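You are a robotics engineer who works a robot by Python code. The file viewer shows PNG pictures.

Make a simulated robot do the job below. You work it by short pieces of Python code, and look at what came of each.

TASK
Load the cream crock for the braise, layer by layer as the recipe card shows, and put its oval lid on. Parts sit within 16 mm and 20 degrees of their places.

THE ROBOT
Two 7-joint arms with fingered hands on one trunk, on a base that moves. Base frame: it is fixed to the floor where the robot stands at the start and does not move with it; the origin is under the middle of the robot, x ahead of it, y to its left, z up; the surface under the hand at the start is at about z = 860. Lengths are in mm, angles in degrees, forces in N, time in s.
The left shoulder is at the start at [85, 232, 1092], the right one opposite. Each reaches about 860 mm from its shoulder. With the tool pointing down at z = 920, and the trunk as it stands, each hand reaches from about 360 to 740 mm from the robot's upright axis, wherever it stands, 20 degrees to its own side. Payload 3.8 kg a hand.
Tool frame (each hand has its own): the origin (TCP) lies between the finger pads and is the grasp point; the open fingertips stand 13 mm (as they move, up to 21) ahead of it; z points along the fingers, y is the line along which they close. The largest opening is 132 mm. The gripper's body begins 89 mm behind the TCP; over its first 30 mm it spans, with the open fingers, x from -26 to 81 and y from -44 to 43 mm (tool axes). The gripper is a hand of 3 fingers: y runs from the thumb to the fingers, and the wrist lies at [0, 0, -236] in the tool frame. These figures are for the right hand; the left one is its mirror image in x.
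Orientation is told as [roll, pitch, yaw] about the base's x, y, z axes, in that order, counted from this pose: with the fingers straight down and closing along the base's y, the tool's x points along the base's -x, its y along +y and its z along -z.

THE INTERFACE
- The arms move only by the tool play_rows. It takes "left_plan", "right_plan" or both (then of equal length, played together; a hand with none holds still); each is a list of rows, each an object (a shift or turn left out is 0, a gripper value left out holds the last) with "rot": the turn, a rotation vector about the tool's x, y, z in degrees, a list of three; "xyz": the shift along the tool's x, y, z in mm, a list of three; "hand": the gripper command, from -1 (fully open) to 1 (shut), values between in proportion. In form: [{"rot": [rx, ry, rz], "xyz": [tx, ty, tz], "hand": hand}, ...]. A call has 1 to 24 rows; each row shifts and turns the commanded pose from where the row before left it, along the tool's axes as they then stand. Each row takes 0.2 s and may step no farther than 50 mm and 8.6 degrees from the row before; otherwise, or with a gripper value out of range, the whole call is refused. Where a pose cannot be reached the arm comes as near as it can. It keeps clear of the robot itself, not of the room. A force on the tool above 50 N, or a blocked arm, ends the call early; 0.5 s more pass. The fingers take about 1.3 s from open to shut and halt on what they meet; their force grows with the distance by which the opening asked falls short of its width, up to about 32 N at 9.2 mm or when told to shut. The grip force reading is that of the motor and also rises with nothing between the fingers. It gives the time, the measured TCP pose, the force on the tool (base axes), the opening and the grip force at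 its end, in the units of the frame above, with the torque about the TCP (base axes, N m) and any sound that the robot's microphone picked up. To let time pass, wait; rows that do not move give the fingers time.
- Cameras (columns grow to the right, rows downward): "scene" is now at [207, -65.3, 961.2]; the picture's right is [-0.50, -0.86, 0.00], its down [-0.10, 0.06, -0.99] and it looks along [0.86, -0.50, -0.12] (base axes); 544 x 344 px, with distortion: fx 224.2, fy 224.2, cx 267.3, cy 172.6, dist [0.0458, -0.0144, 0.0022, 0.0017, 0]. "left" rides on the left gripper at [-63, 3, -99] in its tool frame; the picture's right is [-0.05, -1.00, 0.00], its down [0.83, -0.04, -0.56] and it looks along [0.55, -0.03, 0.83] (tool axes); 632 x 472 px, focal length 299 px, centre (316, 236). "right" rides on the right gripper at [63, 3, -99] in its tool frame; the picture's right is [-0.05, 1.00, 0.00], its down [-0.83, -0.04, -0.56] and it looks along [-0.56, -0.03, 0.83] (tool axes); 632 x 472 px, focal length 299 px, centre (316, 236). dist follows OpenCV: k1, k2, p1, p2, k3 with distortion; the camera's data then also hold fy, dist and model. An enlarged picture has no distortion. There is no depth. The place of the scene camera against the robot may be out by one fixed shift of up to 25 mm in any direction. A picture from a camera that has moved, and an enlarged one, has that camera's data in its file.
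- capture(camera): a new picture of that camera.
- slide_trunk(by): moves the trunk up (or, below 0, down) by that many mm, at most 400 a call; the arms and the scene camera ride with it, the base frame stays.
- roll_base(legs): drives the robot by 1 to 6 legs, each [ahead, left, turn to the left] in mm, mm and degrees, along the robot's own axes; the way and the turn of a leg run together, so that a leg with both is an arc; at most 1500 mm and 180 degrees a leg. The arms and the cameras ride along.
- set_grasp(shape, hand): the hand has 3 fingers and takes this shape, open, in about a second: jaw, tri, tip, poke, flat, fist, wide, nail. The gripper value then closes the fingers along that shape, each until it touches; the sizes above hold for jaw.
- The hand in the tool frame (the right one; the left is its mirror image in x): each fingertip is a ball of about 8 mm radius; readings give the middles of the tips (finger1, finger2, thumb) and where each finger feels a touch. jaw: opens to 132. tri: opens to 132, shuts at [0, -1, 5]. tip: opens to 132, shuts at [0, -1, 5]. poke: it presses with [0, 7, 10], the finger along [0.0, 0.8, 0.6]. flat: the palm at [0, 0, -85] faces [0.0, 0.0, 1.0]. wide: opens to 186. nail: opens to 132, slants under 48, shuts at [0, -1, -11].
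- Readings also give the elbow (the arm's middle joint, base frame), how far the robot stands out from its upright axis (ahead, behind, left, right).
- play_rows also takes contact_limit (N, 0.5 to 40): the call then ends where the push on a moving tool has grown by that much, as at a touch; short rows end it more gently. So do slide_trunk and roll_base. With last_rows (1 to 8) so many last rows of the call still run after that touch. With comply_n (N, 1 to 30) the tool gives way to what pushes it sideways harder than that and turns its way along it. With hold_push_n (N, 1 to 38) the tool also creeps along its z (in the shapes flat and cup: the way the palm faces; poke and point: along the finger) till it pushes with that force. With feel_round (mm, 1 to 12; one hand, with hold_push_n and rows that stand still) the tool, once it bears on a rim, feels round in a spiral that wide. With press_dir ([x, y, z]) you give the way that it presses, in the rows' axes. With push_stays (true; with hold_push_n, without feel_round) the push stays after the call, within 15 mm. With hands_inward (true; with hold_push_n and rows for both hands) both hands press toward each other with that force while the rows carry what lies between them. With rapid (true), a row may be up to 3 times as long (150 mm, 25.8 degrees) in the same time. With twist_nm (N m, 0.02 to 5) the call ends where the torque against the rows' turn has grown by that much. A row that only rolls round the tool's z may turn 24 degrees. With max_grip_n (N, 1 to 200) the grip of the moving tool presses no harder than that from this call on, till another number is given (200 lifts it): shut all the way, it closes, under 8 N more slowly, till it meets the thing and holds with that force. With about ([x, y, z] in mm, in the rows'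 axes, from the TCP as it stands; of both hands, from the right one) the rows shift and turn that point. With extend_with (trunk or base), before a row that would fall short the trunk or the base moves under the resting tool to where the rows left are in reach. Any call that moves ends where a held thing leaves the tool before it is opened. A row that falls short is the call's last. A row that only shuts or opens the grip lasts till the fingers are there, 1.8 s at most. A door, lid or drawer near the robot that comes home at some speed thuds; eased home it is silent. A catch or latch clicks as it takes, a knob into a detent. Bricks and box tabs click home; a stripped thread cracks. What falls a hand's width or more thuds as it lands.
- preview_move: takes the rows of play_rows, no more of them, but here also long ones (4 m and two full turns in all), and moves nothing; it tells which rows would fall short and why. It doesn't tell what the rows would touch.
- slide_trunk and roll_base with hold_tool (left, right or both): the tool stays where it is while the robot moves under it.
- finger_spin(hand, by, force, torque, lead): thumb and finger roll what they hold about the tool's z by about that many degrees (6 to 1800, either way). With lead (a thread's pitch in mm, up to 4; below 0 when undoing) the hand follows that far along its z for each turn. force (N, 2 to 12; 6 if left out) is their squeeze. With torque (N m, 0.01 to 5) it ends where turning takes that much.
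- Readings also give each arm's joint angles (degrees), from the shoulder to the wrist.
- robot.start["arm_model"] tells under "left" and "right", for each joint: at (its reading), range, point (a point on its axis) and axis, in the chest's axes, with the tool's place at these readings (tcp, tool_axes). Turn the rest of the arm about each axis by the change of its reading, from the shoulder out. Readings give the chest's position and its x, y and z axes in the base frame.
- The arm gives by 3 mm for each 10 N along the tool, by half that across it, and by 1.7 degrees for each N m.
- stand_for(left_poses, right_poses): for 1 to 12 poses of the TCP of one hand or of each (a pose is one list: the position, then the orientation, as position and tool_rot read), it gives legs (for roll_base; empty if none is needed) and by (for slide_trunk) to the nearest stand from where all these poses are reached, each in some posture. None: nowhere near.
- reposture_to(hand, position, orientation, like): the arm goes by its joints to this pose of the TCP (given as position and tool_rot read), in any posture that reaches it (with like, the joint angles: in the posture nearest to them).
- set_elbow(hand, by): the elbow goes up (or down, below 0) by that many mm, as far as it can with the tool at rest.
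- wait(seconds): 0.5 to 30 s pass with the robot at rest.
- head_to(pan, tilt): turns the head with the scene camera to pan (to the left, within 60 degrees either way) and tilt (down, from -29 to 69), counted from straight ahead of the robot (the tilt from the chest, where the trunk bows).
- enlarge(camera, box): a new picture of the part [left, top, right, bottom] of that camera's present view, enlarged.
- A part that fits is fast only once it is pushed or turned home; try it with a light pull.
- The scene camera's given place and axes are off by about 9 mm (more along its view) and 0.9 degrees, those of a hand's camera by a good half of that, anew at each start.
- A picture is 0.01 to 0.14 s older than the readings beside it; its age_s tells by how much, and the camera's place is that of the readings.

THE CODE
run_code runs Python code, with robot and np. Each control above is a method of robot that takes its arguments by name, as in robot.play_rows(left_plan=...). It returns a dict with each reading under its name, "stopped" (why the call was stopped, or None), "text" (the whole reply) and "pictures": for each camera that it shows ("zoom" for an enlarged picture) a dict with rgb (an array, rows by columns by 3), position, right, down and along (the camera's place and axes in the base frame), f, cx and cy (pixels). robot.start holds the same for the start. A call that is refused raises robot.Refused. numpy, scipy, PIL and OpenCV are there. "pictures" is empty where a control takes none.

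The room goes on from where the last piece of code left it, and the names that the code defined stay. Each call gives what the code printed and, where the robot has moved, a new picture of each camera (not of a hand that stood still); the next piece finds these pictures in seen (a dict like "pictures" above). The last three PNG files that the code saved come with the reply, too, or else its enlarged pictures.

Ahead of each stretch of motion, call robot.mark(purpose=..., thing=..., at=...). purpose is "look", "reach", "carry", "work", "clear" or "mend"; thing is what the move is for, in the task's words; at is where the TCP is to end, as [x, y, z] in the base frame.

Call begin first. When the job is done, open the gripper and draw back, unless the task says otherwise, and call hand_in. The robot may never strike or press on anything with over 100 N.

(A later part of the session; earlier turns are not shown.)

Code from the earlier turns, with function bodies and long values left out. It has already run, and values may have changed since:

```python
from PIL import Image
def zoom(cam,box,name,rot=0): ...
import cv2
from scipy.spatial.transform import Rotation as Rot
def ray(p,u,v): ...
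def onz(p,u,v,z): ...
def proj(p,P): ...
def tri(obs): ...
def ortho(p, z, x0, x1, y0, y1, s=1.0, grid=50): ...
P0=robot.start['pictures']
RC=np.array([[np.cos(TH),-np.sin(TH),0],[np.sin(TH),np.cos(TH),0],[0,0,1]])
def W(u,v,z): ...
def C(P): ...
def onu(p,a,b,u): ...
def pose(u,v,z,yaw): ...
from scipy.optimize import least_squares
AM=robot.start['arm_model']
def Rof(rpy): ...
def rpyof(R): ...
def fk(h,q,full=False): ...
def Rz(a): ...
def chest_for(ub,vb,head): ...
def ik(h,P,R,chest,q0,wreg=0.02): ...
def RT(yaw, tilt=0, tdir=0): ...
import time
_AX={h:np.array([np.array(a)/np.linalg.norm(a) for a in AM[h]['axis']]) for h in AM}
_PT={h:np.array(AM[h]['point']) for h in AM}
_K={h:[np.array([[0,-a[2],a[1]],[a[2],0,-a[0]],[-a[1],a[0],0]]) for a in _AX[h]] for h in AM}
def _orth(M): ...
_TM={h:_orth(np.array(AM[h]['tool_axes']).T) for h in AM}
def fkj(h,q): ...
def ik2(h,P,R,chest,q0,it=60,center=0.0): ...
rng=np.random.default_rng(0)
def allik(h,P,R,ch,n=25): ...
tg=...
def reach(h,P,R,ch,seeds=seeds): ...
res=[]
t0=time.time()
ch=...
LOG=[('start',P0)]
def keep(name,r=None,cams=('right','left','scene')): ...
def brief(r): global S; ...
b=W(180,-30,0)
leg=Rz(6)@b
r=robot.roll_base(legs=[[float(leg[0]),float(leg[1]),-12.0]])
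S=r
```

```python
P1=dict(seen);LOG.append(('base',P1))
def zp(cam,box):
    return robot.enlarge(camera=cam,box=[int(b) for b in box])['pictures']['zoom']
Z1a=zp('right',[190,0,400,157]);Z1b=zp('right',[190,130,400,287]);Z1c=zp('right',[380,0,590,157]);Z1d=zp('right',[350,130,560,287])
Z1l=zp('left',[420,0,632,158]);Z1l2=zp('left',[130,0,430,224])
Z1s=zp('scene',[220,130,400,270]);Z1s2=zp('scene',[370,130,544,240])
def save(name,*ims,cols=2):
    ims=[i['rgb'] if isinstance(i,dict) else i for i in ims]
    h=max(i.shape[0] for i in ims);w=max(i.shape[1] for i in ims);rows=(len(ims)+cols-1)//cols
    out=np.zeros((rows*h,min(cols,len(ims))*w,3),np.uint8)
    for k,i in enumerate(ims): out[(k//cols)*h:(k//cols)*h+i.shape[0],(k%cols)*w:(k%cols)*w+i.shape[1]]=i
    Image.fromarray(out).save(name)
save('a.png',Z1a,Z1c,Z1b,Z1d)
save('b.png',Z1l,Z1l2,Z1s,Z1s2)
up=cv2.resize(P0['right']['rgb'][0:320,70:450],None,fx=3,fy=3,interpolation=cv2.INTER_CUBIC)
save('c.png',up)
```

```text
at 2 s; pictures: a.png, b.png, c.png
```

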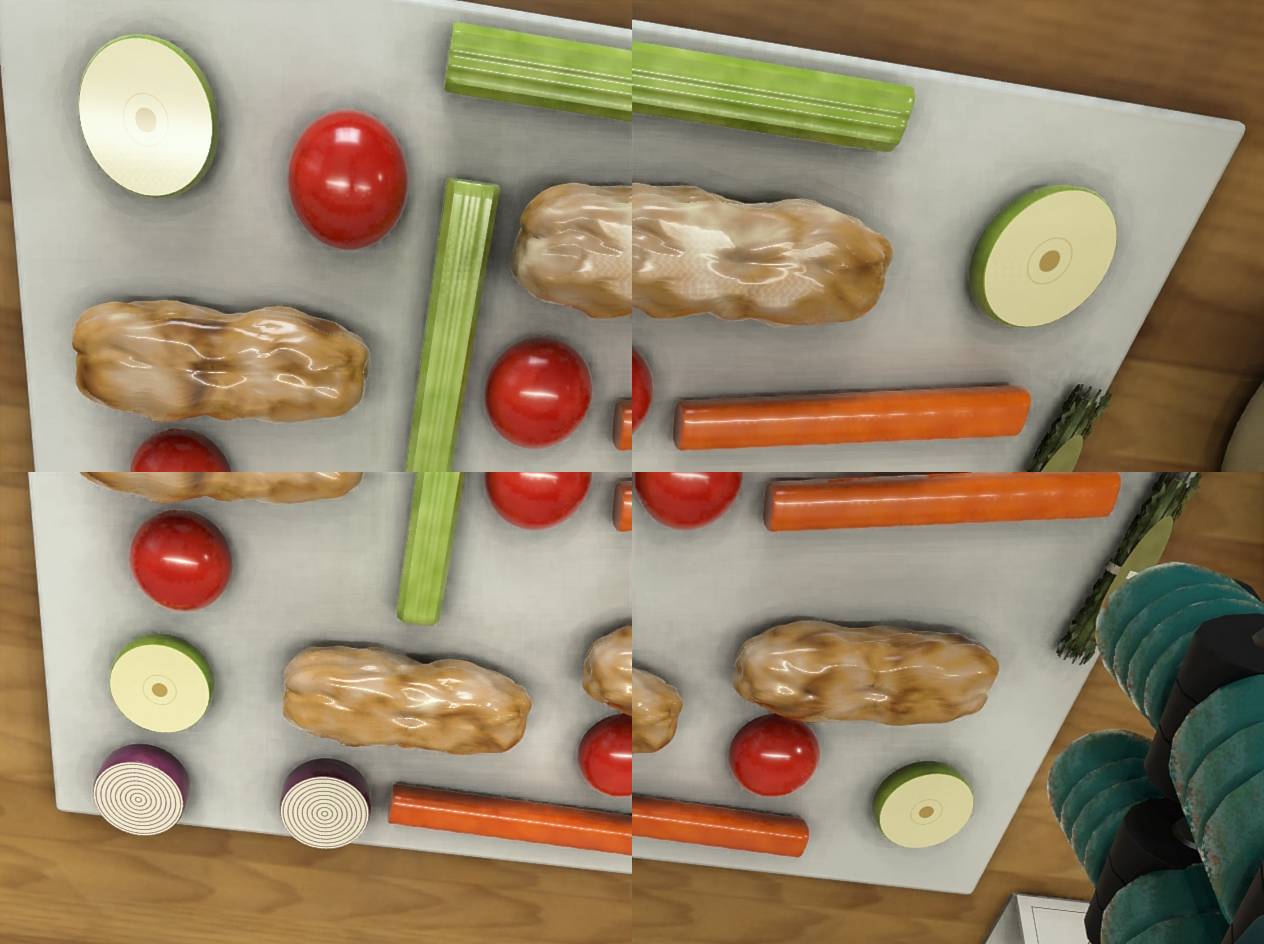

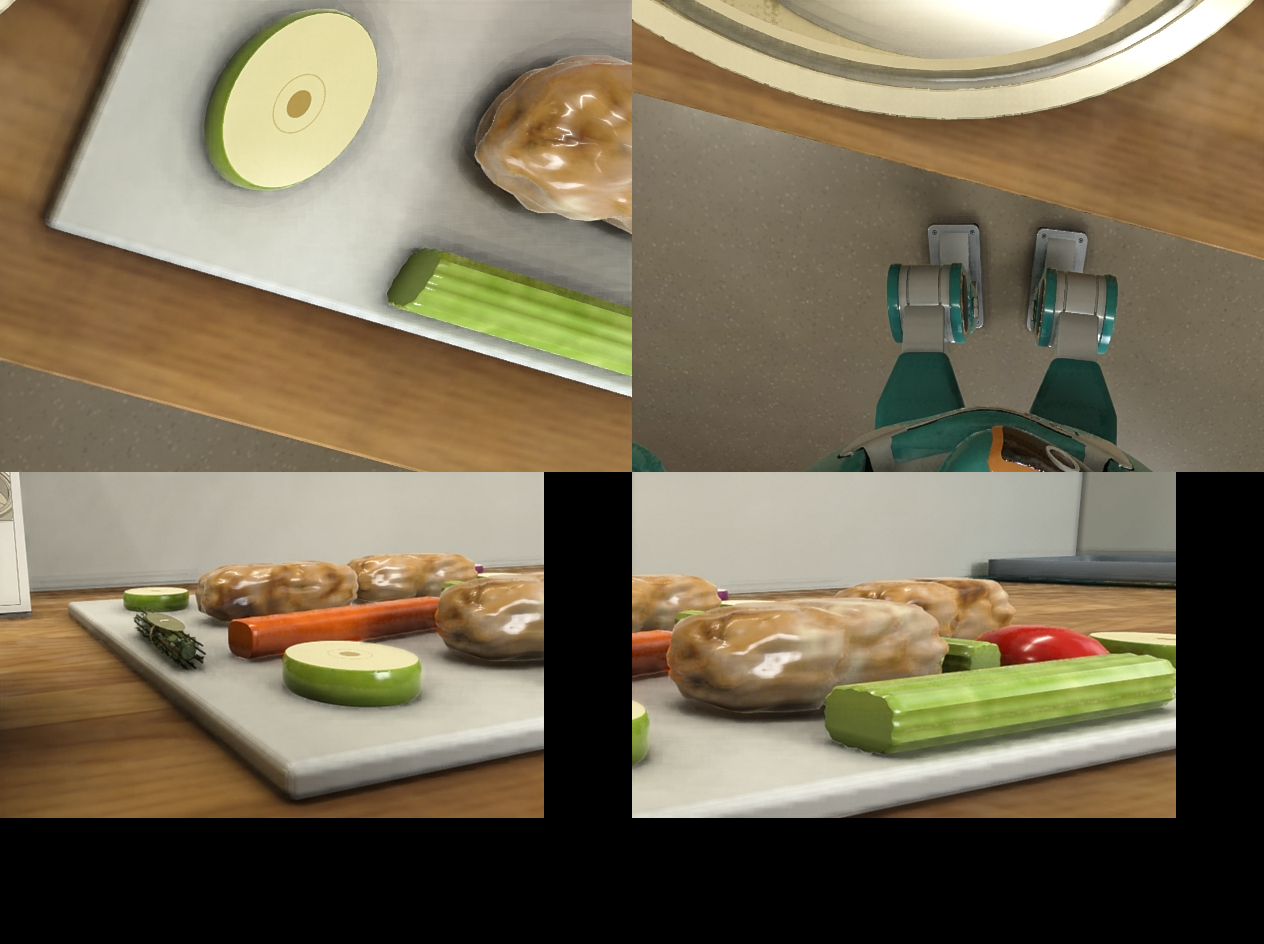

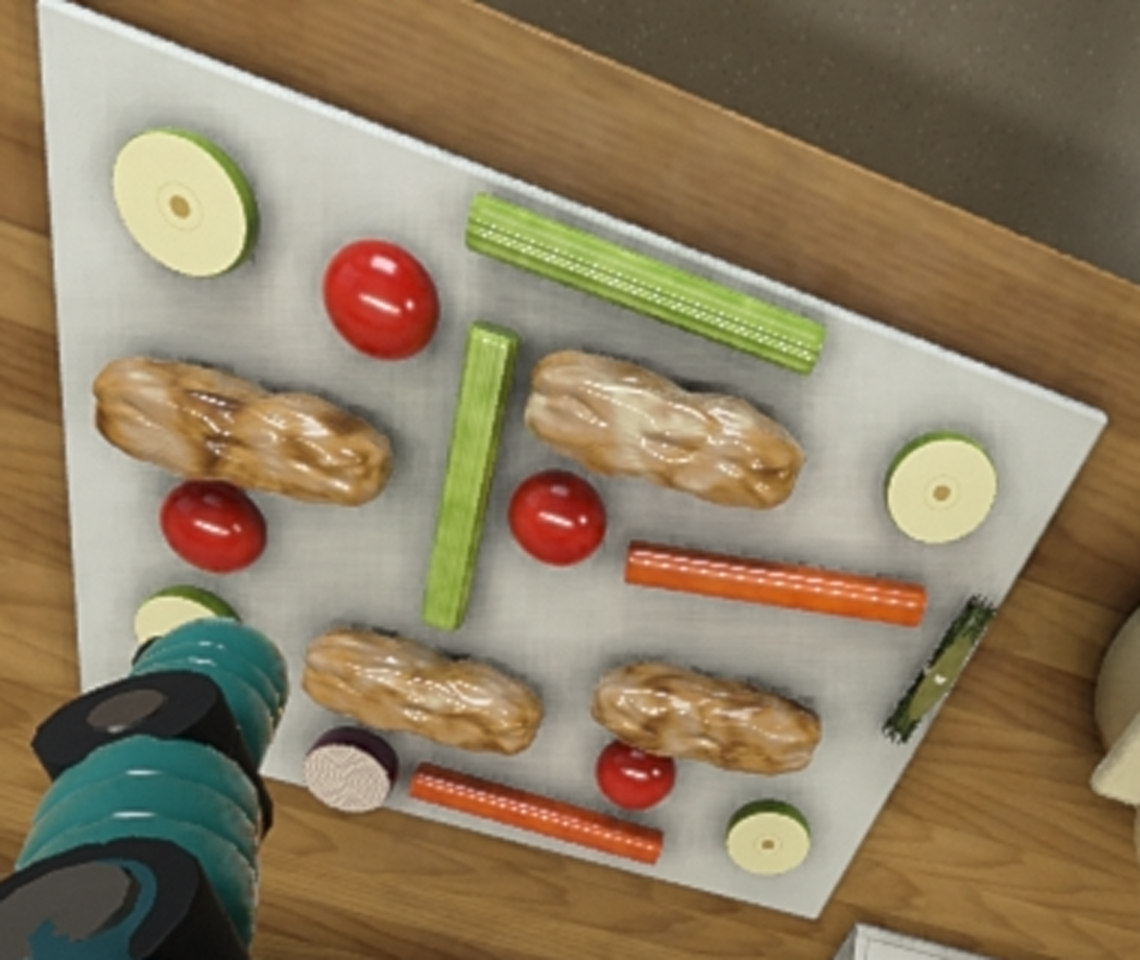

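```python
OBS=[]
def ob(cam,p,name,u,v,s=1.0): OBS.append((cam,{k:p[k] for k in p if k!='rgb'},name,u,v,s))
pr=P0['right']
for n,(a,b) in dict(aNR=(179,206),aNL=(941,493),aFL=(767,845),oL=(349,776),tNL=(1106,415),tFL=(817,918)).items(): ob('right',pr,n,70+a/3,b/3,1.0 if n[0]=='a' else 2)
ob('right',Z1a,'aNR',146,120);ob('right',Z1c,'aNL',417,260);ob('right',Z1c,'tNL',612,124,2);ob('right',Z1d,'aFL',294,339);ob('right',Z1d,'tFL',340,421,2)
ob('right',Z1b,'oL',324,341)
ob('left',Z1l,'aNL',299,103);ob('left',Z1l,'tNL',50,222,2)
ob('scene',Z1s,'aNL',350,182,2);ob('scene',Z1s,'tNL',289,293,3);ob('scene',Z1s,'aFL',156,118,2);ob('scene',Z1s,'tFL',68,131,3)
CORR={c:np.zeros(6) for c in ('right','left','scene')}
def cor(cam,p,c=None):
    c=CORR[cam] if c is None else c
    M=np.array([p['right'],p['down'],p['along']]).T
    M2=M@Rot.from_rotvec(np.radians(c[3:])).as_matrix()
    q=dict(p);q['position']=np.array(p['position'])+M@c[:3];q['right'],q['down'],q['along']=M2.T
    return q
PTS={}
def bundle(extra=None,verbose=True):
    names=sorted({o[2] for o in OBS if sum(x[2]==o[2] for x in OBS)>1})
    X0=[tri([(o[1],o[3],o[4]) for o in OBS if o[2]==n])[0] for n in names]
    cams=['right','left','scene'];sig=np.array([[3,3,3,.3,.3,.3],[3,3,3,.3,.3,.3],[12,12,12,.55,.55,.55]])
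    use=[o for o in OBS if o[2] in names]
    def f(x):
        c=x[:18].reshape(3,6);X=dict(zip(names,x[18:].reshape(-1,3)));r=[(c/sig).ravel()]
        for cam,p,n,u,v,s in use:
            q=cor(cam,p,c[cams.index(cam)]);d=np.linalg.norm(X[n]-q['position'])
            r.append((proj(q,X[n])-[u,v])/q['f']*d/(s*(0.3+d*0.001)))
        if extra: r.append(np.array(extra(X),float))
        return np.concatenate(r)
    s=least_squares(f,np.r_[np.zeros(18),np.ravel(X0)],loss='soft_l1',f_scale=2)
    cov=np.linalg.inv(s.jac.T@s.jac);sd=np.sqrt(np.diag(cov))
    for i,c in enumerate(cams):
        CORR[c]=s.x[6*i:6*i+6];print(c,CORR[c].round(2),'+-',sd[6*i:6*i+6].round(2))
    for i,n in enumerate(names):
        PTS[n]=s.x[18+3*i:21+3*i]
        if verbose: print(n,C(PTS[n]).round(1),sd[18+3*i:21+3*i].round(1))
    r=f(s.x)[18:18+2*len(use)].reshape(-1,2)
    print('rms',np.sqrt((r**2).mean()).round(2),[(o[0],o[2],e.round(1).tolist()) for o,e in zip(use,r) if np.abs(e).max()>2])
def ex(X):
    return [(X['aNR'][2]-X['aNL'][2])/0.5,(X['aFL'][2]-X['aNL'][2])/0.5,(X['tNL'][2]-X['tFL'][2])/0.7]
bundle(ex)
```

```text
right [-4.2   4.88  0.62 -0.39 -0.55 -0.16] +- [2.59 3.35 2.63 0.27 0.23 0.18]
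left [-1.49  3.56  3.36 -0.36 -0.18  0.01] +- [2.79 3.22 3.2  0.35 0.29 0.29]
scene [-13.78  18.81  -7.42   0.94   0.11   0.26] +- [4.37 4.13 6.39 0.41 0.42 0.53]
aFL [ 842.  -191.7  885.8] [4.6 3.4 3.2]
aNL [ 587.4 -193.7  885.9] [3.4 2.9 3.2]
aNR [ 582.5 -558.5  885.8] [2.7 2.5 3.2]
oL [ 882.1 -458.1  881.7] [5.8 3.7 6.9]
tFL [ 911.6 -127.   869.1] [5.6 3.8 3.6]
tNL [ 529.3 -128.2  869.2] [3.4 2.9 3.5]
rms 0.34 []
at 2 s; pictures: none, as the robot has not moved
```

```python
from scipy.spatial.transform import Slerp
def cur(h): return np.array(S[h+'_position'],float),Rof(S[h+'_tool_rot'])
def hv(w): return float(np.clip(1-w/66.0,-1,1))
def dense(p0,r0,wps,n=40):
    # wps: (P,R,blend); corners rounded with quadratic beziers
    P=[np.array(p0,float)]+[np.array(w[0],float) for w in wps];R=[r0]+[w[1] for w in wps];B=[0]+[w[2] if len(w)>2 else 0 for w in wps]
    m=len(P)-1;L=[max(np.linalg.norm(P[i+1]-P[i]),1e-6) for i in range(m)]
    sl=Slerp(np.arange(m+1),Rot.from_matrix(np.array(R)))
    lin=lambda t:P[min(int(t),m-1)]+(t-min(int(t),m-1))*(P[min(int(t),m-1)+1]-P[min(int(t),m-1)])
    T=np.linspace(0,m,m*n+1);out=[]
    for t in T:
        p=lin(t);i=int(round(t))
        if 0<i<m and B[i]>0:
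            a=min(B[i]/L[i-1],.5);b=min(B[i]/L[i],.5)
            if i-a<=t<=i+b:
                s=(t-(i-a))/a/2 if t<i else .5+(t-i)/b/2
                p=(1-s)**2*lin(i-a)+2*s*(1-s)*P[i]+s*s*lin(i+b)
        out.append(p)
    return np.array(out),sl(T),T
def plan(h,wps,vmax=44,wmax=8.0,n=None,start=None,ease=(1.2,1.8)):
    p0,r0=start or cur(h)
    Pd,Rd,T=dense(p0,r0,wps)
    c=np.maximum(np.linalg.norm(np.diff(Pd,axis=0),axis=1)/vmax,np.degrees((Rd[:-1].inv()*Rd[1:]).magnitude())/wmax)+1e-9
    cs=np.r_[0,np.cumsum(c)]
    N=n or 1
    while True:
        k=np.arange(N)+.5;w=np.minimum(1,np.minimum(k/ease[0] if ease[0] else 1,(N-k)/ease[1] if ease[1] else 1))*np.ones(N)
        if n or w.sum()>=cs[-1]: break
        N+=1
    s=np.cumsum(w)/w.sum()*cs[-1];t=np.clip(np.interp(s,cs,T),0,T[-1])
    Pk=np.stack([np.interp(t,T,Pd[:,i]) for i in range(3)],1);Rk=Slerp(T,Rd)(t).as_matrix()
    rows=[];p,r=p0,r0
    for a,b in zip(Pk,Rk):
        rows.append({'xyz':(r.T@(a-p)).round(3).tolist(),'rot':np.degrees(Rot.from_matrix(r.T@b).as_rotvec()).round(3).tolist()});p,r=a,b
    return rows,Pk,Rk
def chest_now(): return np.array(S['chest position']),_orth(np.array(S['chest axes']).T)
LP=W(540,430,1190)
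rowsL,Pk,Rk=plan('left',[(LP,RT(128))])
print(len(rowsL));print(robot.preview_move(left_plan=rowsL)['text'])
ch=chest_now();q=np.array(S['left_joint angles'])
for p,r in zip(Pk,Rk):
    q,e,el=ik2('left',p,r,ch,q,center=3);print(q.round(),round(e,1),el.round())
im=ortho(cor('right',P1['right']),878,300,850,-900,-300,1.6,50);save('a.png',im)
def orthoC(cam,p,z,u0,u1,v0,v1,s=1.0,grid=50):
    p=cor(cam,p) if cam else p
    U,V=np.meshgrid(np.arange(u1,u0,-1/s)-.5/s,np.arange(v1,v0,-1/s)-.5/s,indexing='ij')
    X=np.stack([U,V,np.full_like(U,z)],-1)@RC.T
    uv=(proj(p,X)-.5).astype(np.float32);uv[((X-p['position'])@p['along'])<1]=-10
    im=cv2.remap(p['rgb'],uv[...,0],uv[...,1],cv2.INTER_CUBIC)
    if grid:
        ov=im.copy()
        for x in range(int(np.ceil(u0/grid))*grid,int(u1),grid):
            r=int(round((u1-x)*s));cv2.line(ov,(0,r),(im.shape[1],r),(0,120,255),1)
        for y in range(int(np.ceil(v0/grid))*grid,int(v1),grid):
            c=int(round((v1-y)*s));cv2.line(ov,(c,0),(c,im.shape[0]),(0,120,255),1)
        im=cv2.addWeighted(im,.55,ov,.45,0)
        for x in range(int(np.ceil(u0/grid))*grid,int(u1),grid): cv2.putText(im,str(x),(0,int((u1-x)*s)-2),0,0.4,(0,0,255),1)
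        for y in range(int(np.ceil(v0/grid))*grid,int(v1),grid): cv2.putText(im,str(y),(int((v1-y)*s)+2,12),0,0.4,(0,0,255),1)
    return im
save('a.png',orthoC('right',P1['right'],880,500,940,-650,-100,2))
save('b.png',orthoC('right',P0['right'],880,500,940,-650,-100,2))
```

```text
17
left hand would fall short: row 13, 14, 15, 16 (row 13: joint 1, 6 at its end (1 is at the shoulder); short by 6.0 mm and 2.0 degrees; another posture of the arm reaches the last pose; with extend_with the robot looks for a place from which the rows are in reach)
left fingertips at the last pose, as now bent (base frame): [[591.0, 181.0, 1184.0], [597.0, 158.0, 1184.0], [738.0, 208.0, 1185.0]]
[151.  43. -58.  95. -48. 112.  14.] 0.2 [ 459.  292. 1297.]
[153.  49. -63.  97. -46. 110.  17.] 0.2 [ 443.  319. 1303.]
[154.  54. -65.  99. -45. 110.  20.] 0.2 [ 429.  343. 1304.]
[154.  58. -67. 100. -44. 110.  24.] 0.2 [ 416.  365. 1302.]
[154.  63. -69. 101. -44. 111.  28.] 0.2 [ 404.  384. 1298.]
[154.  67. -70. 101. -45. 112.  32.] 0.2 [ 392.  402. 1293.]
[153.  70. -72. 102. -45. 114.  36.] 0.2 [ 380.  418. 1287.]
[153.  74. -73. 101. -47. 115.  39.] 0.2 [ 368.  432. 1281.]
[157.  77. -79. 100. -47. 115.  40.] 0.0 [ 349.  443. 1282.]
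[160.  80. -86.  99. -48. 115.  42.] 0.0 [ 332.  452. 1282.]
[164.  83. -93.  97. -50. 115.  43.] 0.0 [ 317.  458. 1283.]
[ 169.   85. -100.   95.  -51.  115.   45.] 0.0 [ 304.  462. 1283.]
[ 170.   86. -104.   93.  -53.  115.   47.] 15.6 [ 298.  467. 1280.]
[ 170.   88. -106.   90.  -56.  115.   50.] 37.9 [ 296.  472. 1274.]
[ 170.   89. -108.   87.  -58.  115.   53.] 15.5 [ 289.  477. 1269.]
[ 170.   89. -110.   84.  -60.  115.   54.] 18.6 [ 288.  479. 1267.]
[ 170.   89. -111.   83.  -61.  115.   55.] 19.4 [ 288.  479. 1267.]
at 2 s; pictures: scene, a.png, b.png
```

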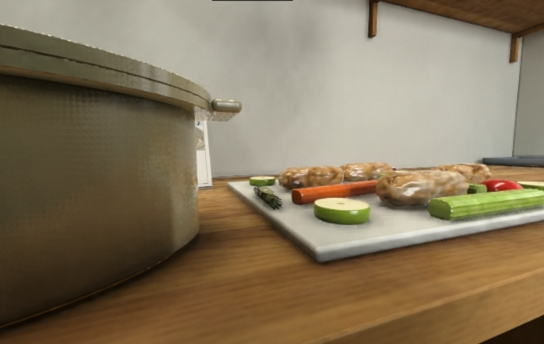

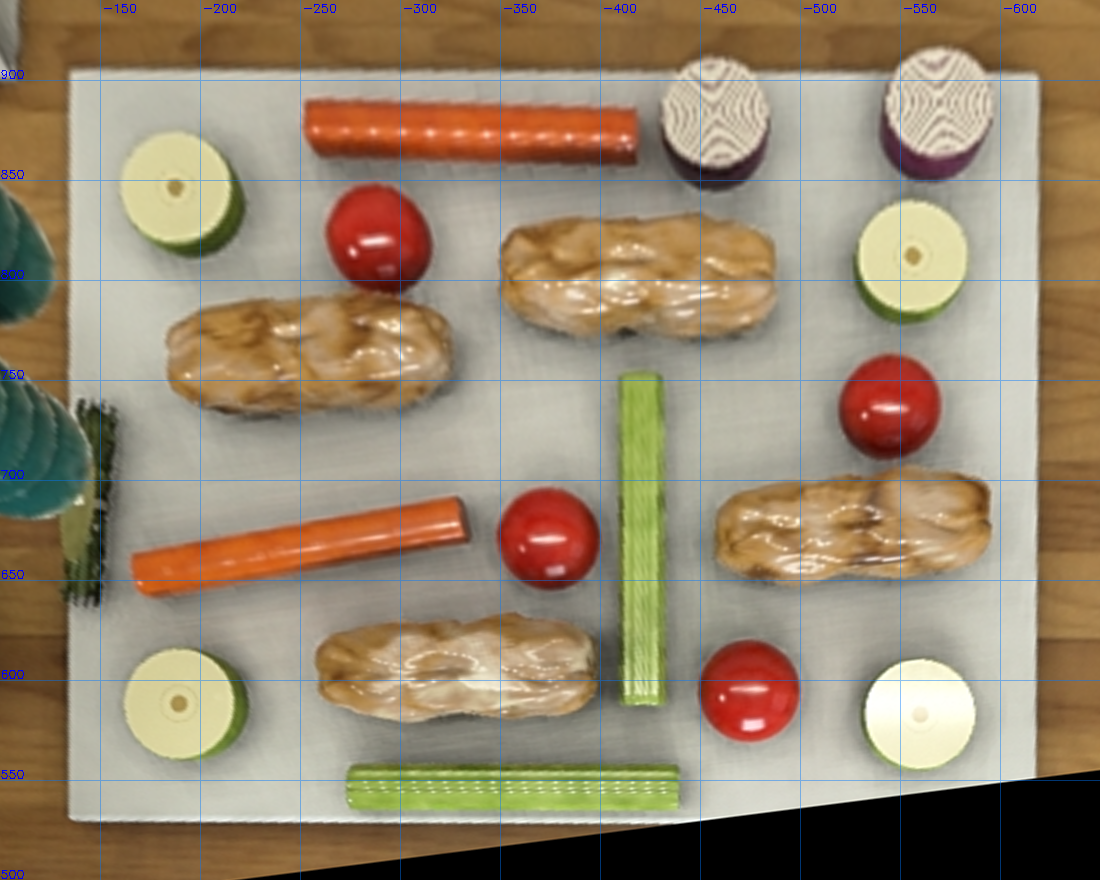

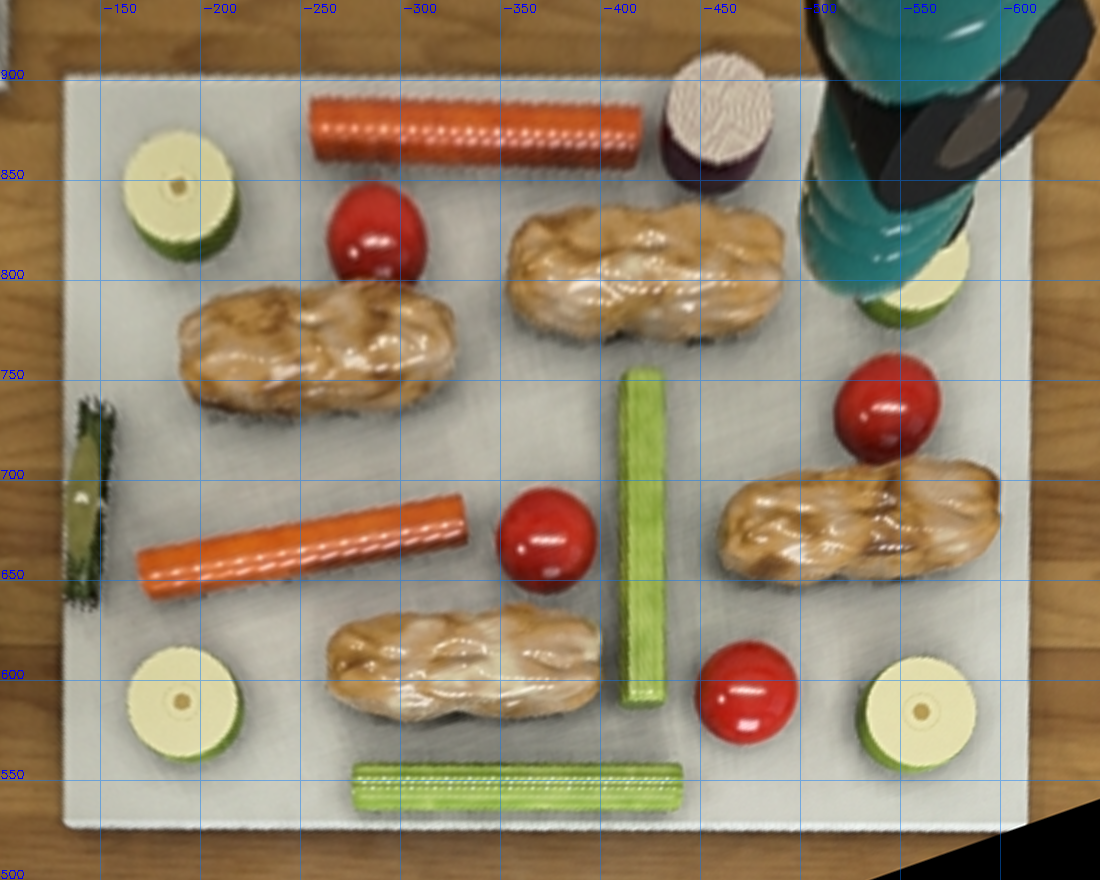

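```python
for LPc,yaw,tilt in [((540,430,1150),130,0),((540,420,1180),130,12),((560,420,1190),130,15),((520,400,1170),135,10)]:
    rowsL,Pk,Rk=plan('left',[(W(*LPc),RT(yaw,tilt,yaw-180))])
    print(LPc,len(rowsL),robot.preview_move(left_plan=rowsL)['text'][:200])
for yaw in (90,):
  for z in (1040,):
    rows,Pk,Rk=plan('right',[(W(560,-357,z),RT(yaw)),(W(546,-357,880),RT(yaw))])
    r=robot.preview_move(right_plan=rows);print(len(rows),r['text'],[k for k in r])
    q=np.array(S['right_joint angles'])
    for p,r in zip(Pk,Rk):
        q,e,el=ik2('right',p,r,ch,q,center=3);print(q.round(),round(e,1),el.round())
for q,el in sorted(allik('right',W(546,-357,880),RT(90),ch,60),key=lambda a:a[0][0]): print(q.round(),el.round())
```

```text
(540, 430, 1150) 17 every row is in reach
left fingertips at the last pose, as now bent (base frame): [[591.0, 178.0, 1144.0], [598.0, 156.0, 1144.0], [737.0, 211.0, 1145.0]]
(540, 420, 1180) 17 every row is in reach
left fingertips at the last pose, as now bent (base frame): [[587.0, 168.0, 1172.0], [594.0, 146.0, 1177.0], [733.0, 201.0, 1175.0]]
(560, 420, 1190) 17 every row is in reach
left fingertips at the last pose, as now bent (base frame): [[606.0, 160.0, 1181.0], [613.0, 138.0, 1187.0], [752.0, 193.0, 1185.0]]
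(520, 400, 1170) 18 every row is in reach
left fingertips at the last pose, as now bent (base frame): [[563.0, 151.0, 1162.0], [572.0, 129.0, 1166.0], [705.0, 197.0, 1165.0]]
16 every row is in reach
right fingertips at the last pose, as now bent (base frame): [[294.0, -523.0, 875.0], [303.0, -501.0, 875.0], [436.0, -569.0, 876.0]] ['stopped', 'text', 'every row is in reach', 'right fingertips at the last pose, as now bent (base frame)', 'pictures']
[ 39. 143.  -4.  71. -43. 113.  82.] 0.2 [ 350. -449. 1316.]
[ 44. 140.  -5.  78. -44. 111.  80.] 0.2 [ 342. -464. 1305.]
[ 49. 139.  -7.  84. -45. 110.  76.] 0.2 [ 336. -476. 1296.]
[ 54. 137. -10.  90. -46. 108.  72.] 0.1 [ 331. -485. 1288.]
[ 58. 136. -13.  96. -46. 106.  68.] 0.1 [ 326. -493. 1280.]
[ 62. 135. -16. 101. -47. 104.  64.] 0.1 [ 322. -500. 1273.]
[ 66. 134. -19. 106. -48. 102.  59.] 0.1 [ 319. -506. 1266.]
[ 70. 134. -23. 110. -48. 100.  54.] 0.1 [ 317. -511. 1259.]
[ 73. 133. -26. 115. -49.  98.  49.] 0.1 [ 315. -515. 1253.]
[ 76. 133. -29. 119. -50.  96.  44.] 0.1 [ 314. -519. 1248.]
[ 78. 132. -32. 123. -51.  93.  39.] 0.1 [ 314. -522. 1243.]
[ 80. 133. -39. 128. -54.  87.  39.] 0.1 [ 309. -524. 1240.]
[ 80. 133. -46. 133. -58.  80.  39.] 0.2 [ 309. -526. 1238.]
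[ 78. 132. -52. 137. -64.  73.  41.] 0.2 [ 315. -527. 1235.]
[ 76. 131. -56. 139. -69.  68.  43.] 0.2 [ 325. -529. 1231.]
[ 75. 130. -57. 140. -72.  66.  44.] 0.2 [ 330. -530. 1229.]
[-62.  96.  86. 134. -79.  79.  50.] [ 334. -563. 1166.]
[-49.  95.  76. 134. -80.  83.  50.] [ 335. -567. 1148.]
[-48.  95.  75. 134. -80.  83.  51.] [ 335. -567. 1147.]
[-39.  95.  68. 135. -80.  86.  51.] [ 336. -570. 1134.]
[-22.  92.  56. 135. -81.  91.  52.] [ 340. -574. 1104.]
[-17.  90.  52. 135. -81.  94.  52.] [ 342. -574. 1092.]
[ -2.  85.  42. 136. -83. 102.  54.] [ 350. -573. 1049.]
[  1.  84.  41. 136. -84. 104.  54.] [ 353. -572. 1041.]
[  1.  84.  41. 136. -84. 104.  54.] [ 353. -572. 1040.]
[ 12.  76.  36. 137. -86. 114.  55.] [ 367. -561.  991.]
[ 13.  75.  35. 137. -86. 115.  55.] [ 368. -560.  989.]
[ 38. 147. -35. 138. -54.  44.  30.] [ 345. -446. 1320.]
[ 38. 147. -35. 138. -54.  44.  30.] [ 345. -446. 1320.]
[ 40. 145. -36. 138. -56.  45.  32.] [ 343. -454. 1313.]
[ 40. 145. -36. 138. -56.  46.  32.] [ 343. -455. 1313.]
[ 41. 145. -36. 138. -57.  46.  32.] [ 342. -457. 1311.]
[ 54. 137. -43. 139. -65.  55.  39.] [ 334. -496. 1275.]
[ 82. 129. -63. 140. -73.  69.  45.] [ 329. -537. 1216.]
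[ 105.   -3.   82.  141.   88.  115. -103.] [576. -87. 990.]
[ 105.   -3.   83.  141.   88.  114. -103.] [576. -87. 992.]
[ 105.   -4.   83.  141.   88.  114. -103.] [576. -86. 995.]
[144.   3. 116. 140.  79.  72. -98.] [ 556.  -71. 1204.]
[ 152.  130. -123.  140.  -86.   91.   50.] [ 331. -564. 1106.]
[ 168.  135. -134.  139.  -89.   99.   50.] [ 334. -563. 1067.]
[170.  24. 136. 139.  62.  38. -83.] [ 497. -169. 1344.]
at 2 s; pictures: scene
```

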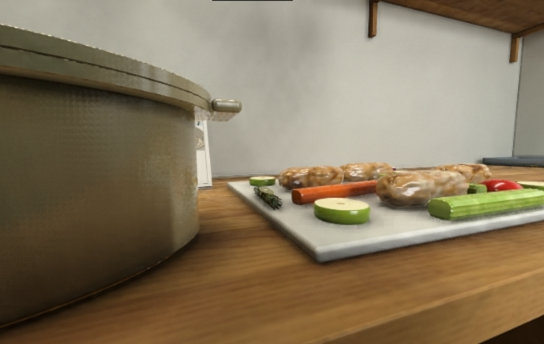

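```python
def sethand(rows,w0,w1,a=0,b=None):
    b=len(rows) if b is None else b
    for k,r in enumerate(rows):
        f=np.clip((k+1-a)/max(1,(b-a)),0,1);r['hand']=hv(w0+(w1-w0)*f)
    return rows
rowsL,_,_=plan('left',[(W(560,420,1190),RT(130,15,-50))],n=17)
rowsR,_,_=plan('right',[(W(548,-357,1010),RT(90))],n=17)
sethand(rowsR,132,38,2,14)
robot.mark(purpose='reach',thing='celery',at=list(W(546,-357,890)))
r=robot.play_rows(left_plan=rowsL,right_plan=rowsR);brief(r);print(r['right_fingertips'],r['right_elbow'],r['chest position'])
```

```text
stopped: None t 6.0
right C [ 548.4 -358.3 1008.2] rot [0.1, -0.1, 67.3] F [0.0, -0.1, -0.4] w 38.7 gf 0.0 q [84.0, 133.6, -42.0, 129.8, -53.6, 88.2, 38.9]
left C [ 561.5  419.5 1189.2] rot [0.1, 14.8, 107.5] F [-0.1, -0.2, -0.6] w 132.0 gf 0.1 q [144.0, 93.8, -74.4, 81.2, -61.0, 115.8, 60.7]
[[11.7, 26.0, 4.9], [-11.7, 26.1, 4.7], [0.4, -27.8, 4.5]] [74.9, -599.9, 1237.2] [194.8, -104.2, 1075.3]
at 6 s; pictures: scene, right, left
```

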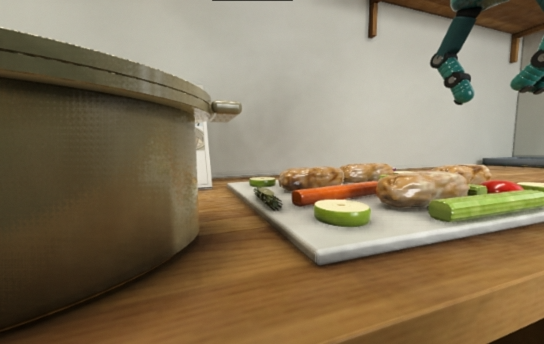

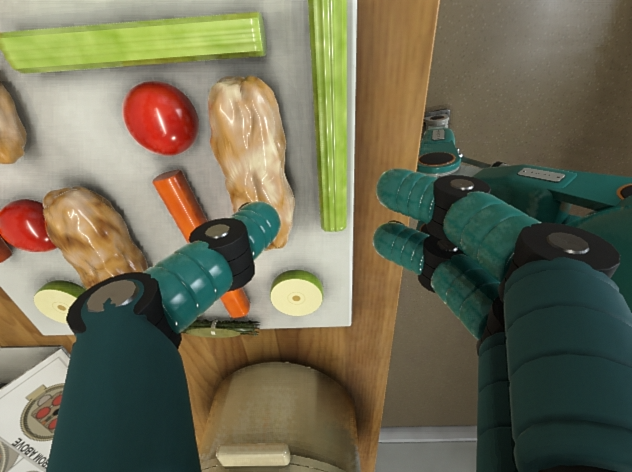

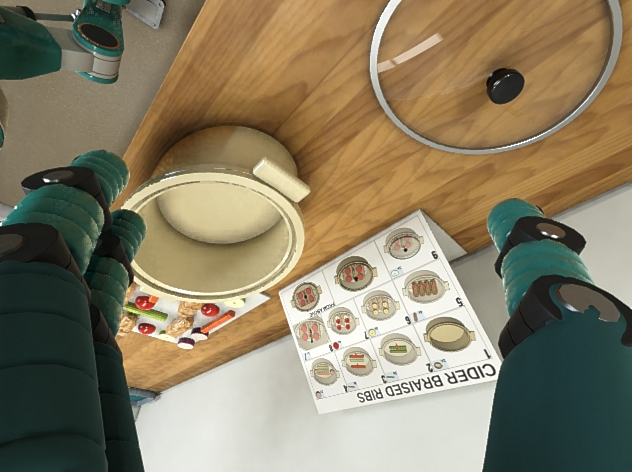

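```python
P2=dict(seen);LOG.append(('hover1',P2))
Z2card=zp('left',[265,200,555,420])
Z2f=zp('scene',[400,0,544,110])
Z2crock=zp('left',[80,115,340,310])
Z2lid=zp('left',[360,0,632,203])
CT=[]
for x in (275,345,415):
    for y in (210,275,340):
        CT.append(zp('left',[x,y,x+105,y+79]))
save('a.png',Z2card,Z2f,Z2crock,Z2lid)
Z2r1=zp('right',[250,250,370,340]);Z2r2=zp('right',[10,260,130,350]);Z2r3=zp('right',[180,350,380,472]);Z2r4=zp('right',[170,280,290,370])
save('b.png',Z2r1,Z2r2,Z2r3,Z2r4)
```

```text
at 6 s; pictures: a.png, b.png
```

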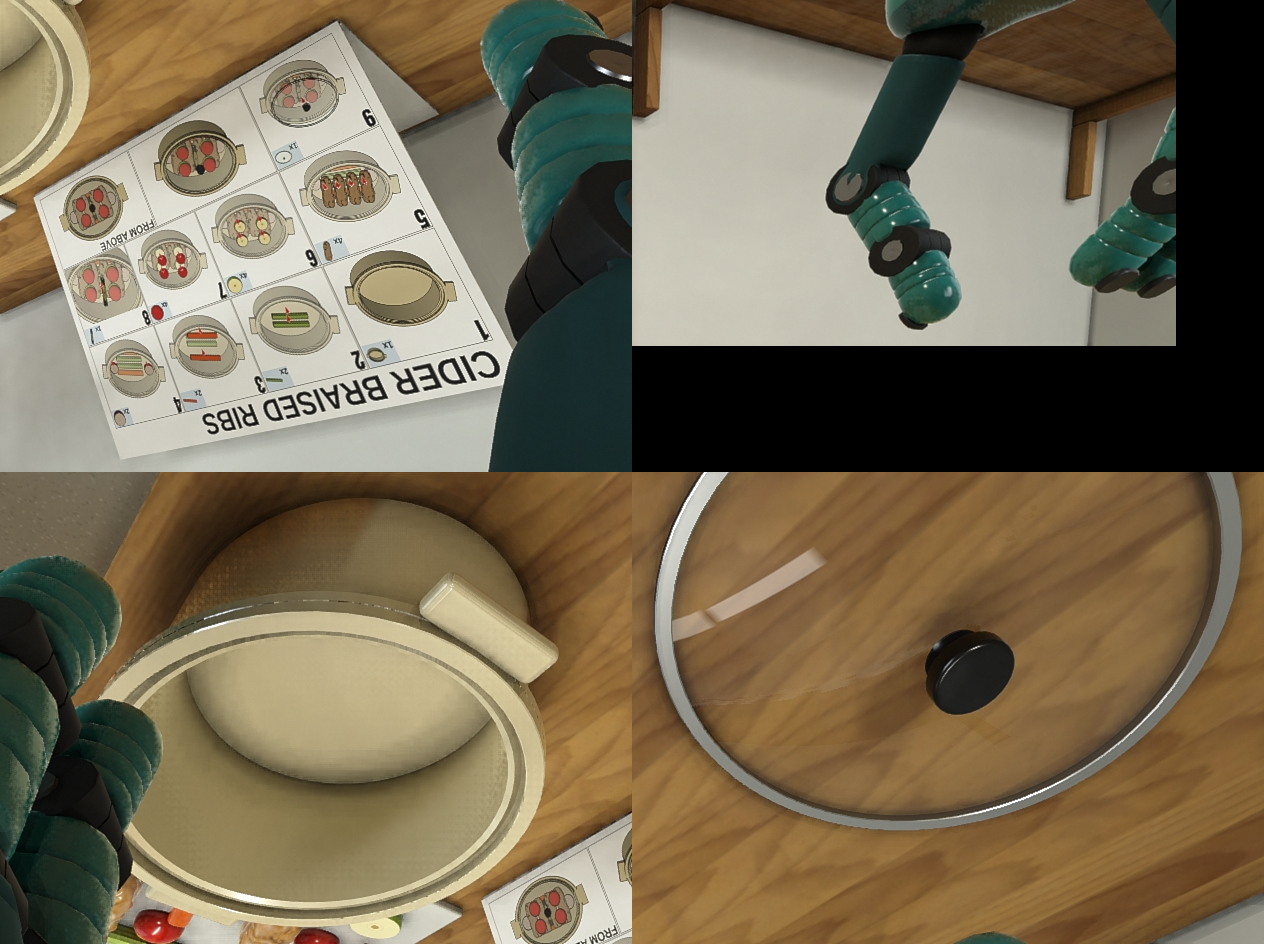

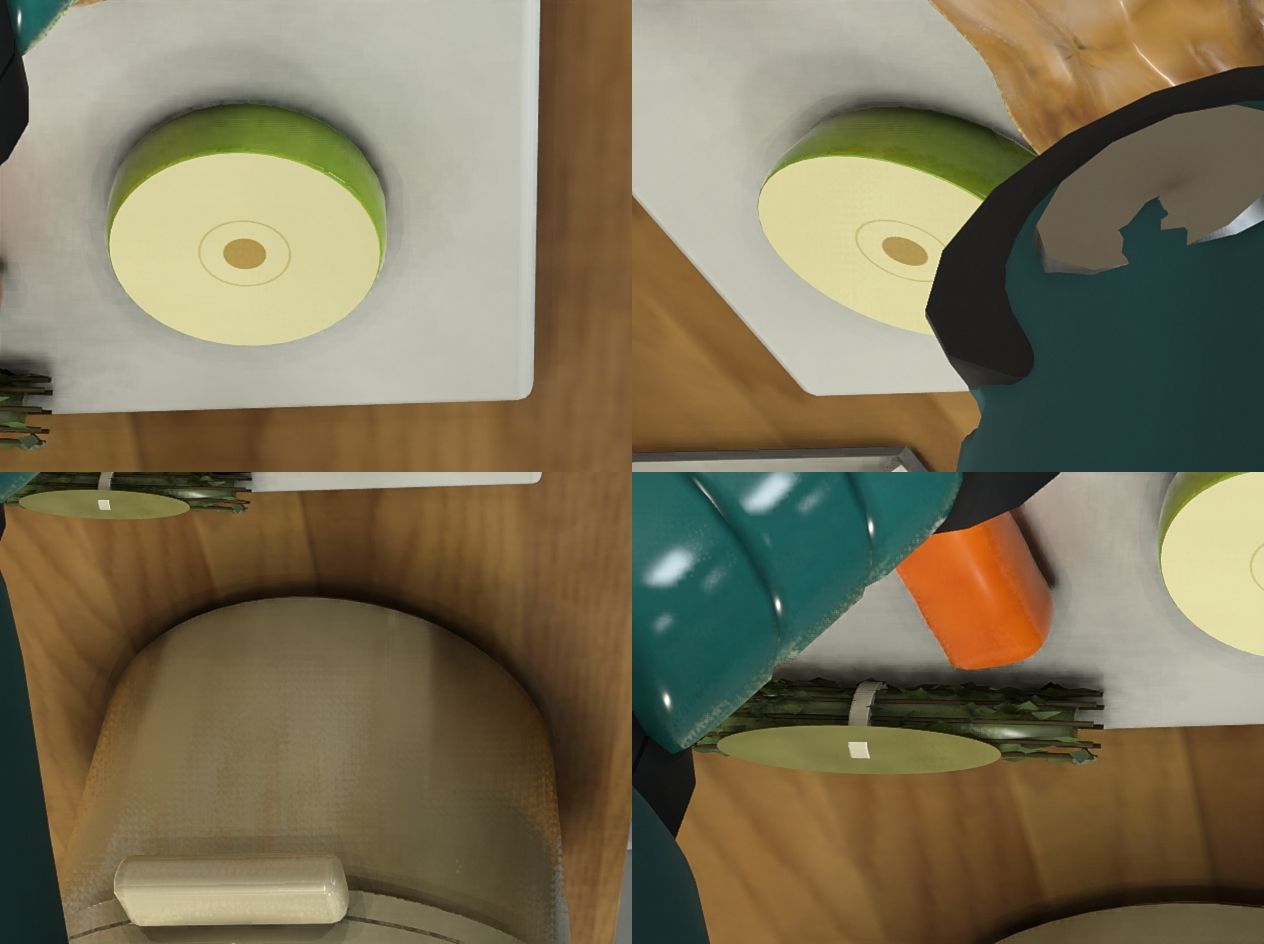

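```python
ob('right',Z2r1,'aNL',245,254);ob('right',Z2r1,'tNL',529,397,2);ob('right',Z2r2,'aFL',905-632,251);ob('right',Z2r2,'tFL',810-632,395,2)
ob('left',Z2crock,'aFL',378,924-472,2);ob('left',Z2crock,'tFL',461,909-472,2)
bundle(ex)
pc=cor('left',Z2card)
cs=[(331,32),(40,198),(114,429),(493,339)] # BL,BR,TR,TL
d=[ray(pc,*c) for c in cs]
lam=np.linalg.solve(np.array([d[1],-d[2],d[3]]).T,d[0]);lam=np.r_[1,lam]
Q=np.array([l*x for l,x in zip(lam,d)]);sc=(868-pc['position'][2])/Q[0][2];Q=Q*sc+pc['position']
print(C(Q).round(),np.linalg.norm(Q[1]-Q[0]),np.linalg.norm(Q[3]-Q[0]),np.degrees(np.arccos((Q[1]-Q[0])@(Q[3]-Q[0])/np.linalg.norm(Q[1]-Q[0])/np.linalg.norm(Q[3]-Q[0]))))
def cardimg(pics,Q,a0,a1,b0,b1,s):
    ex_=(Q[1]-Q[0]);Wd=np.linalg.norm(ex_);ex_=ex_/Wd;ey=(Q[0]-Q[3]);Ht=np.linalg.norm(ey);ey=ey/Ht
    A,B=np.meshgrid(np.arange(a0,a1,1/s),np.arange(b0,b1,1/s))
    X=Q[3]+A[...,None]*ex_+B[...,None]*ey
    out=np.zeros(A.shape+(3,),np.uint8)
    for p in pics:
        uv=(proj(p,X)-.5).astype(np.float32);im=cv2.remap(p['rgb'],uv[...,0],uv[...,1],cv2.INTER_CUBIC)
        m=(uv[...,0]>2)&(uv[...,0]<p['rgb'].shape[1]-3)&(uv[...,1]>2)&(uv[...,1]<p['rgb'].shape[0]-3);out[m]=im[m]
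    return out
CPICS=[pc]+[cor('left',p) for p in CT]
save('a.png',cardimg(CPICS,Q,-10,400,-40,300,3.6))
```

```text
right [-3.53  3.91 -0.1  -0.12 -0.38 -0.29] +- [1.18 2.07 2.37 0.2  0.14 0.14]
left [-0.57  5.11  5.75 -0.79  0.05 -0.11] +- [2.23 3.3  2.94 0.31 0.2  0.24]
scene [-9.77 16.98 -7.34  0.99  0.04  0.28] +- [3.02 3.89 5.45 0.41 0.4  0.53]
aFL [ 834.6 -192.4  888.8] [1.6 1.4 2.8]
aNL [ 582.7 -194.5  888.9] [0.9 1.3 2.8]
aNR [ 579.1 -556.7  888.7] [0.8 0.8 2.8]
oL [ 878.1 -456.2  880.9] [4.3 2.4 6.7]
tFL [ 902.4 -129.7  873.1] [2.2 1.8 2.9]
tNL [ 524.9 -129.9  873.2] [1.1 1.4 2.9]
rms 0.53 []
[[ 919.  308.  868.]
 [ 911.  -95.  872.]
 [1038.  -93. 1105.]
 [1046.  310. 1102.]] 403.7133450247483 266.2333569392235 90.50721782901776
at 6 s; pictures: a.png
```

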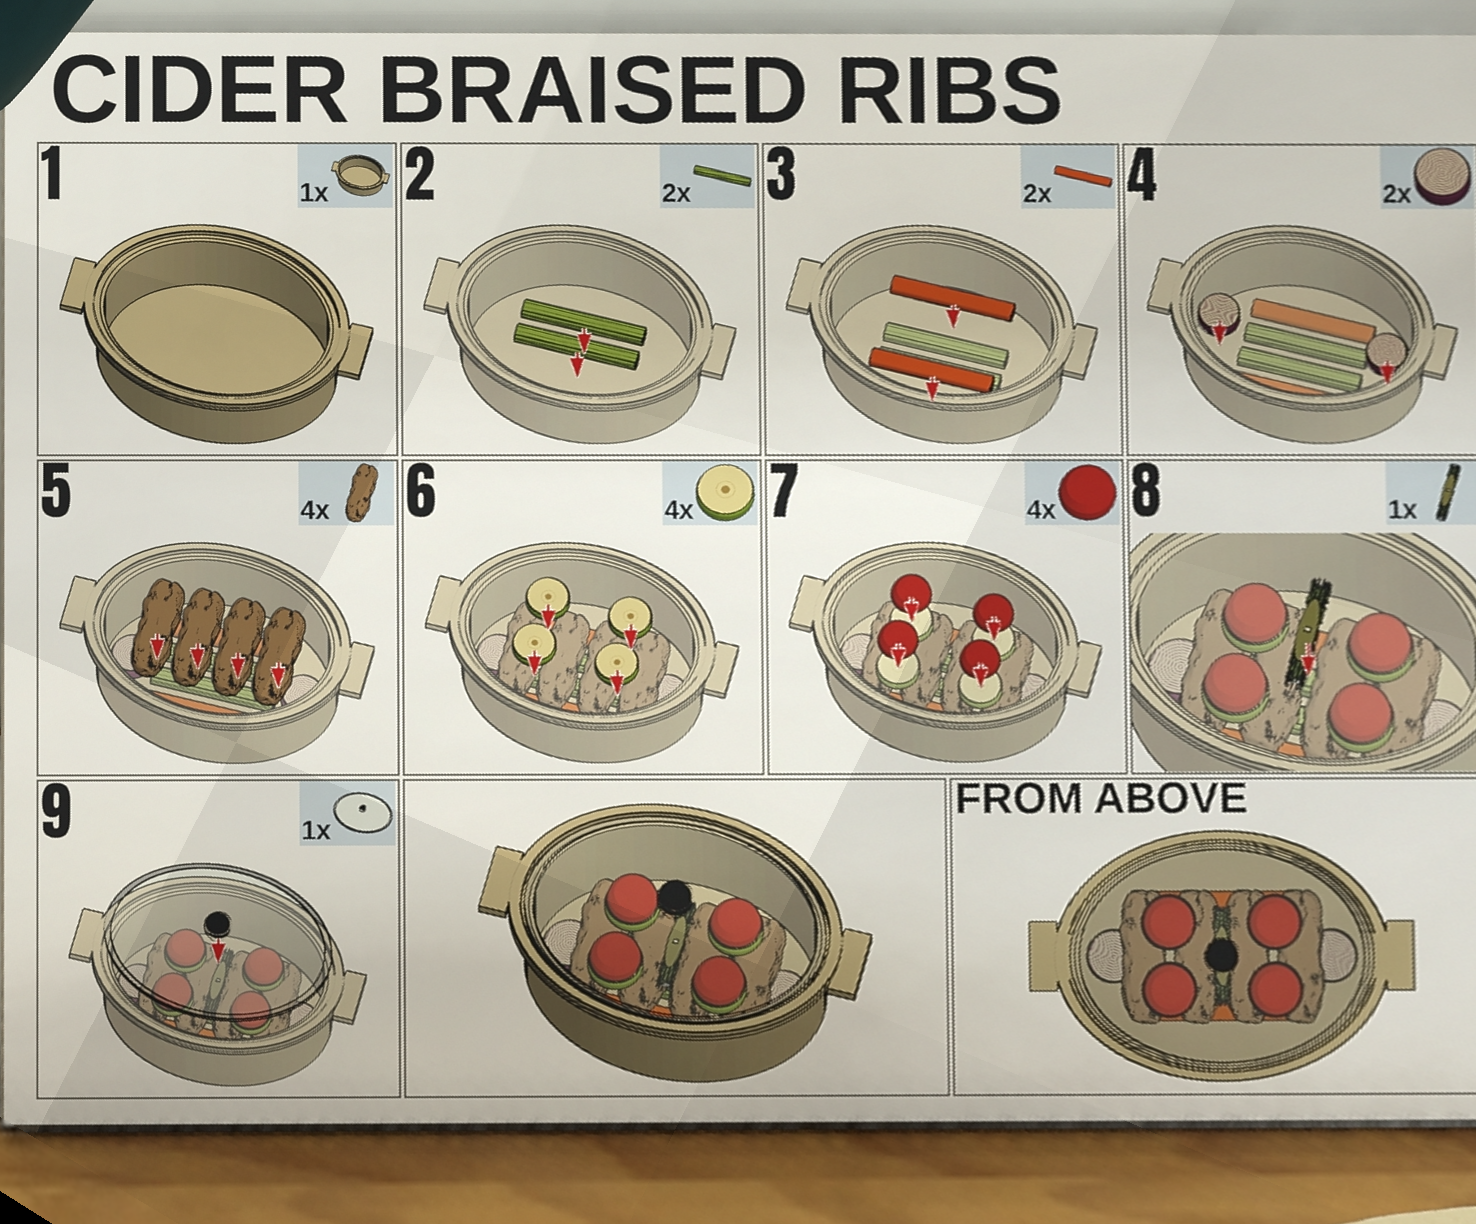

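```python
zr=1000
a=orthoC('left',Z2crock,zr,470,830,-110,360,1.6)
b=orthoC('right',P0['right'],zr,470,830,-110,360,1.6)
c=orthoC('left',Z1l2,zr,470,830,-110,360,1.6)
d_=orthoC('right',Z2r3,zr,470,830,-110,360,1.6)
save('a.png',a,b,c,d_)
ZC=[zp('left',[115,165,225,247]),zp('left',[205,150,315,232]),zp('left',[115,228,225,310]),zp('left',[205,228,315,310])]
save('b.png',*ZC)
save('c.png',cardimg(CPICS,Q,255,400,170,270,9))
```

```text
at 6 s; pictures: a.png, b.png, c.png
```

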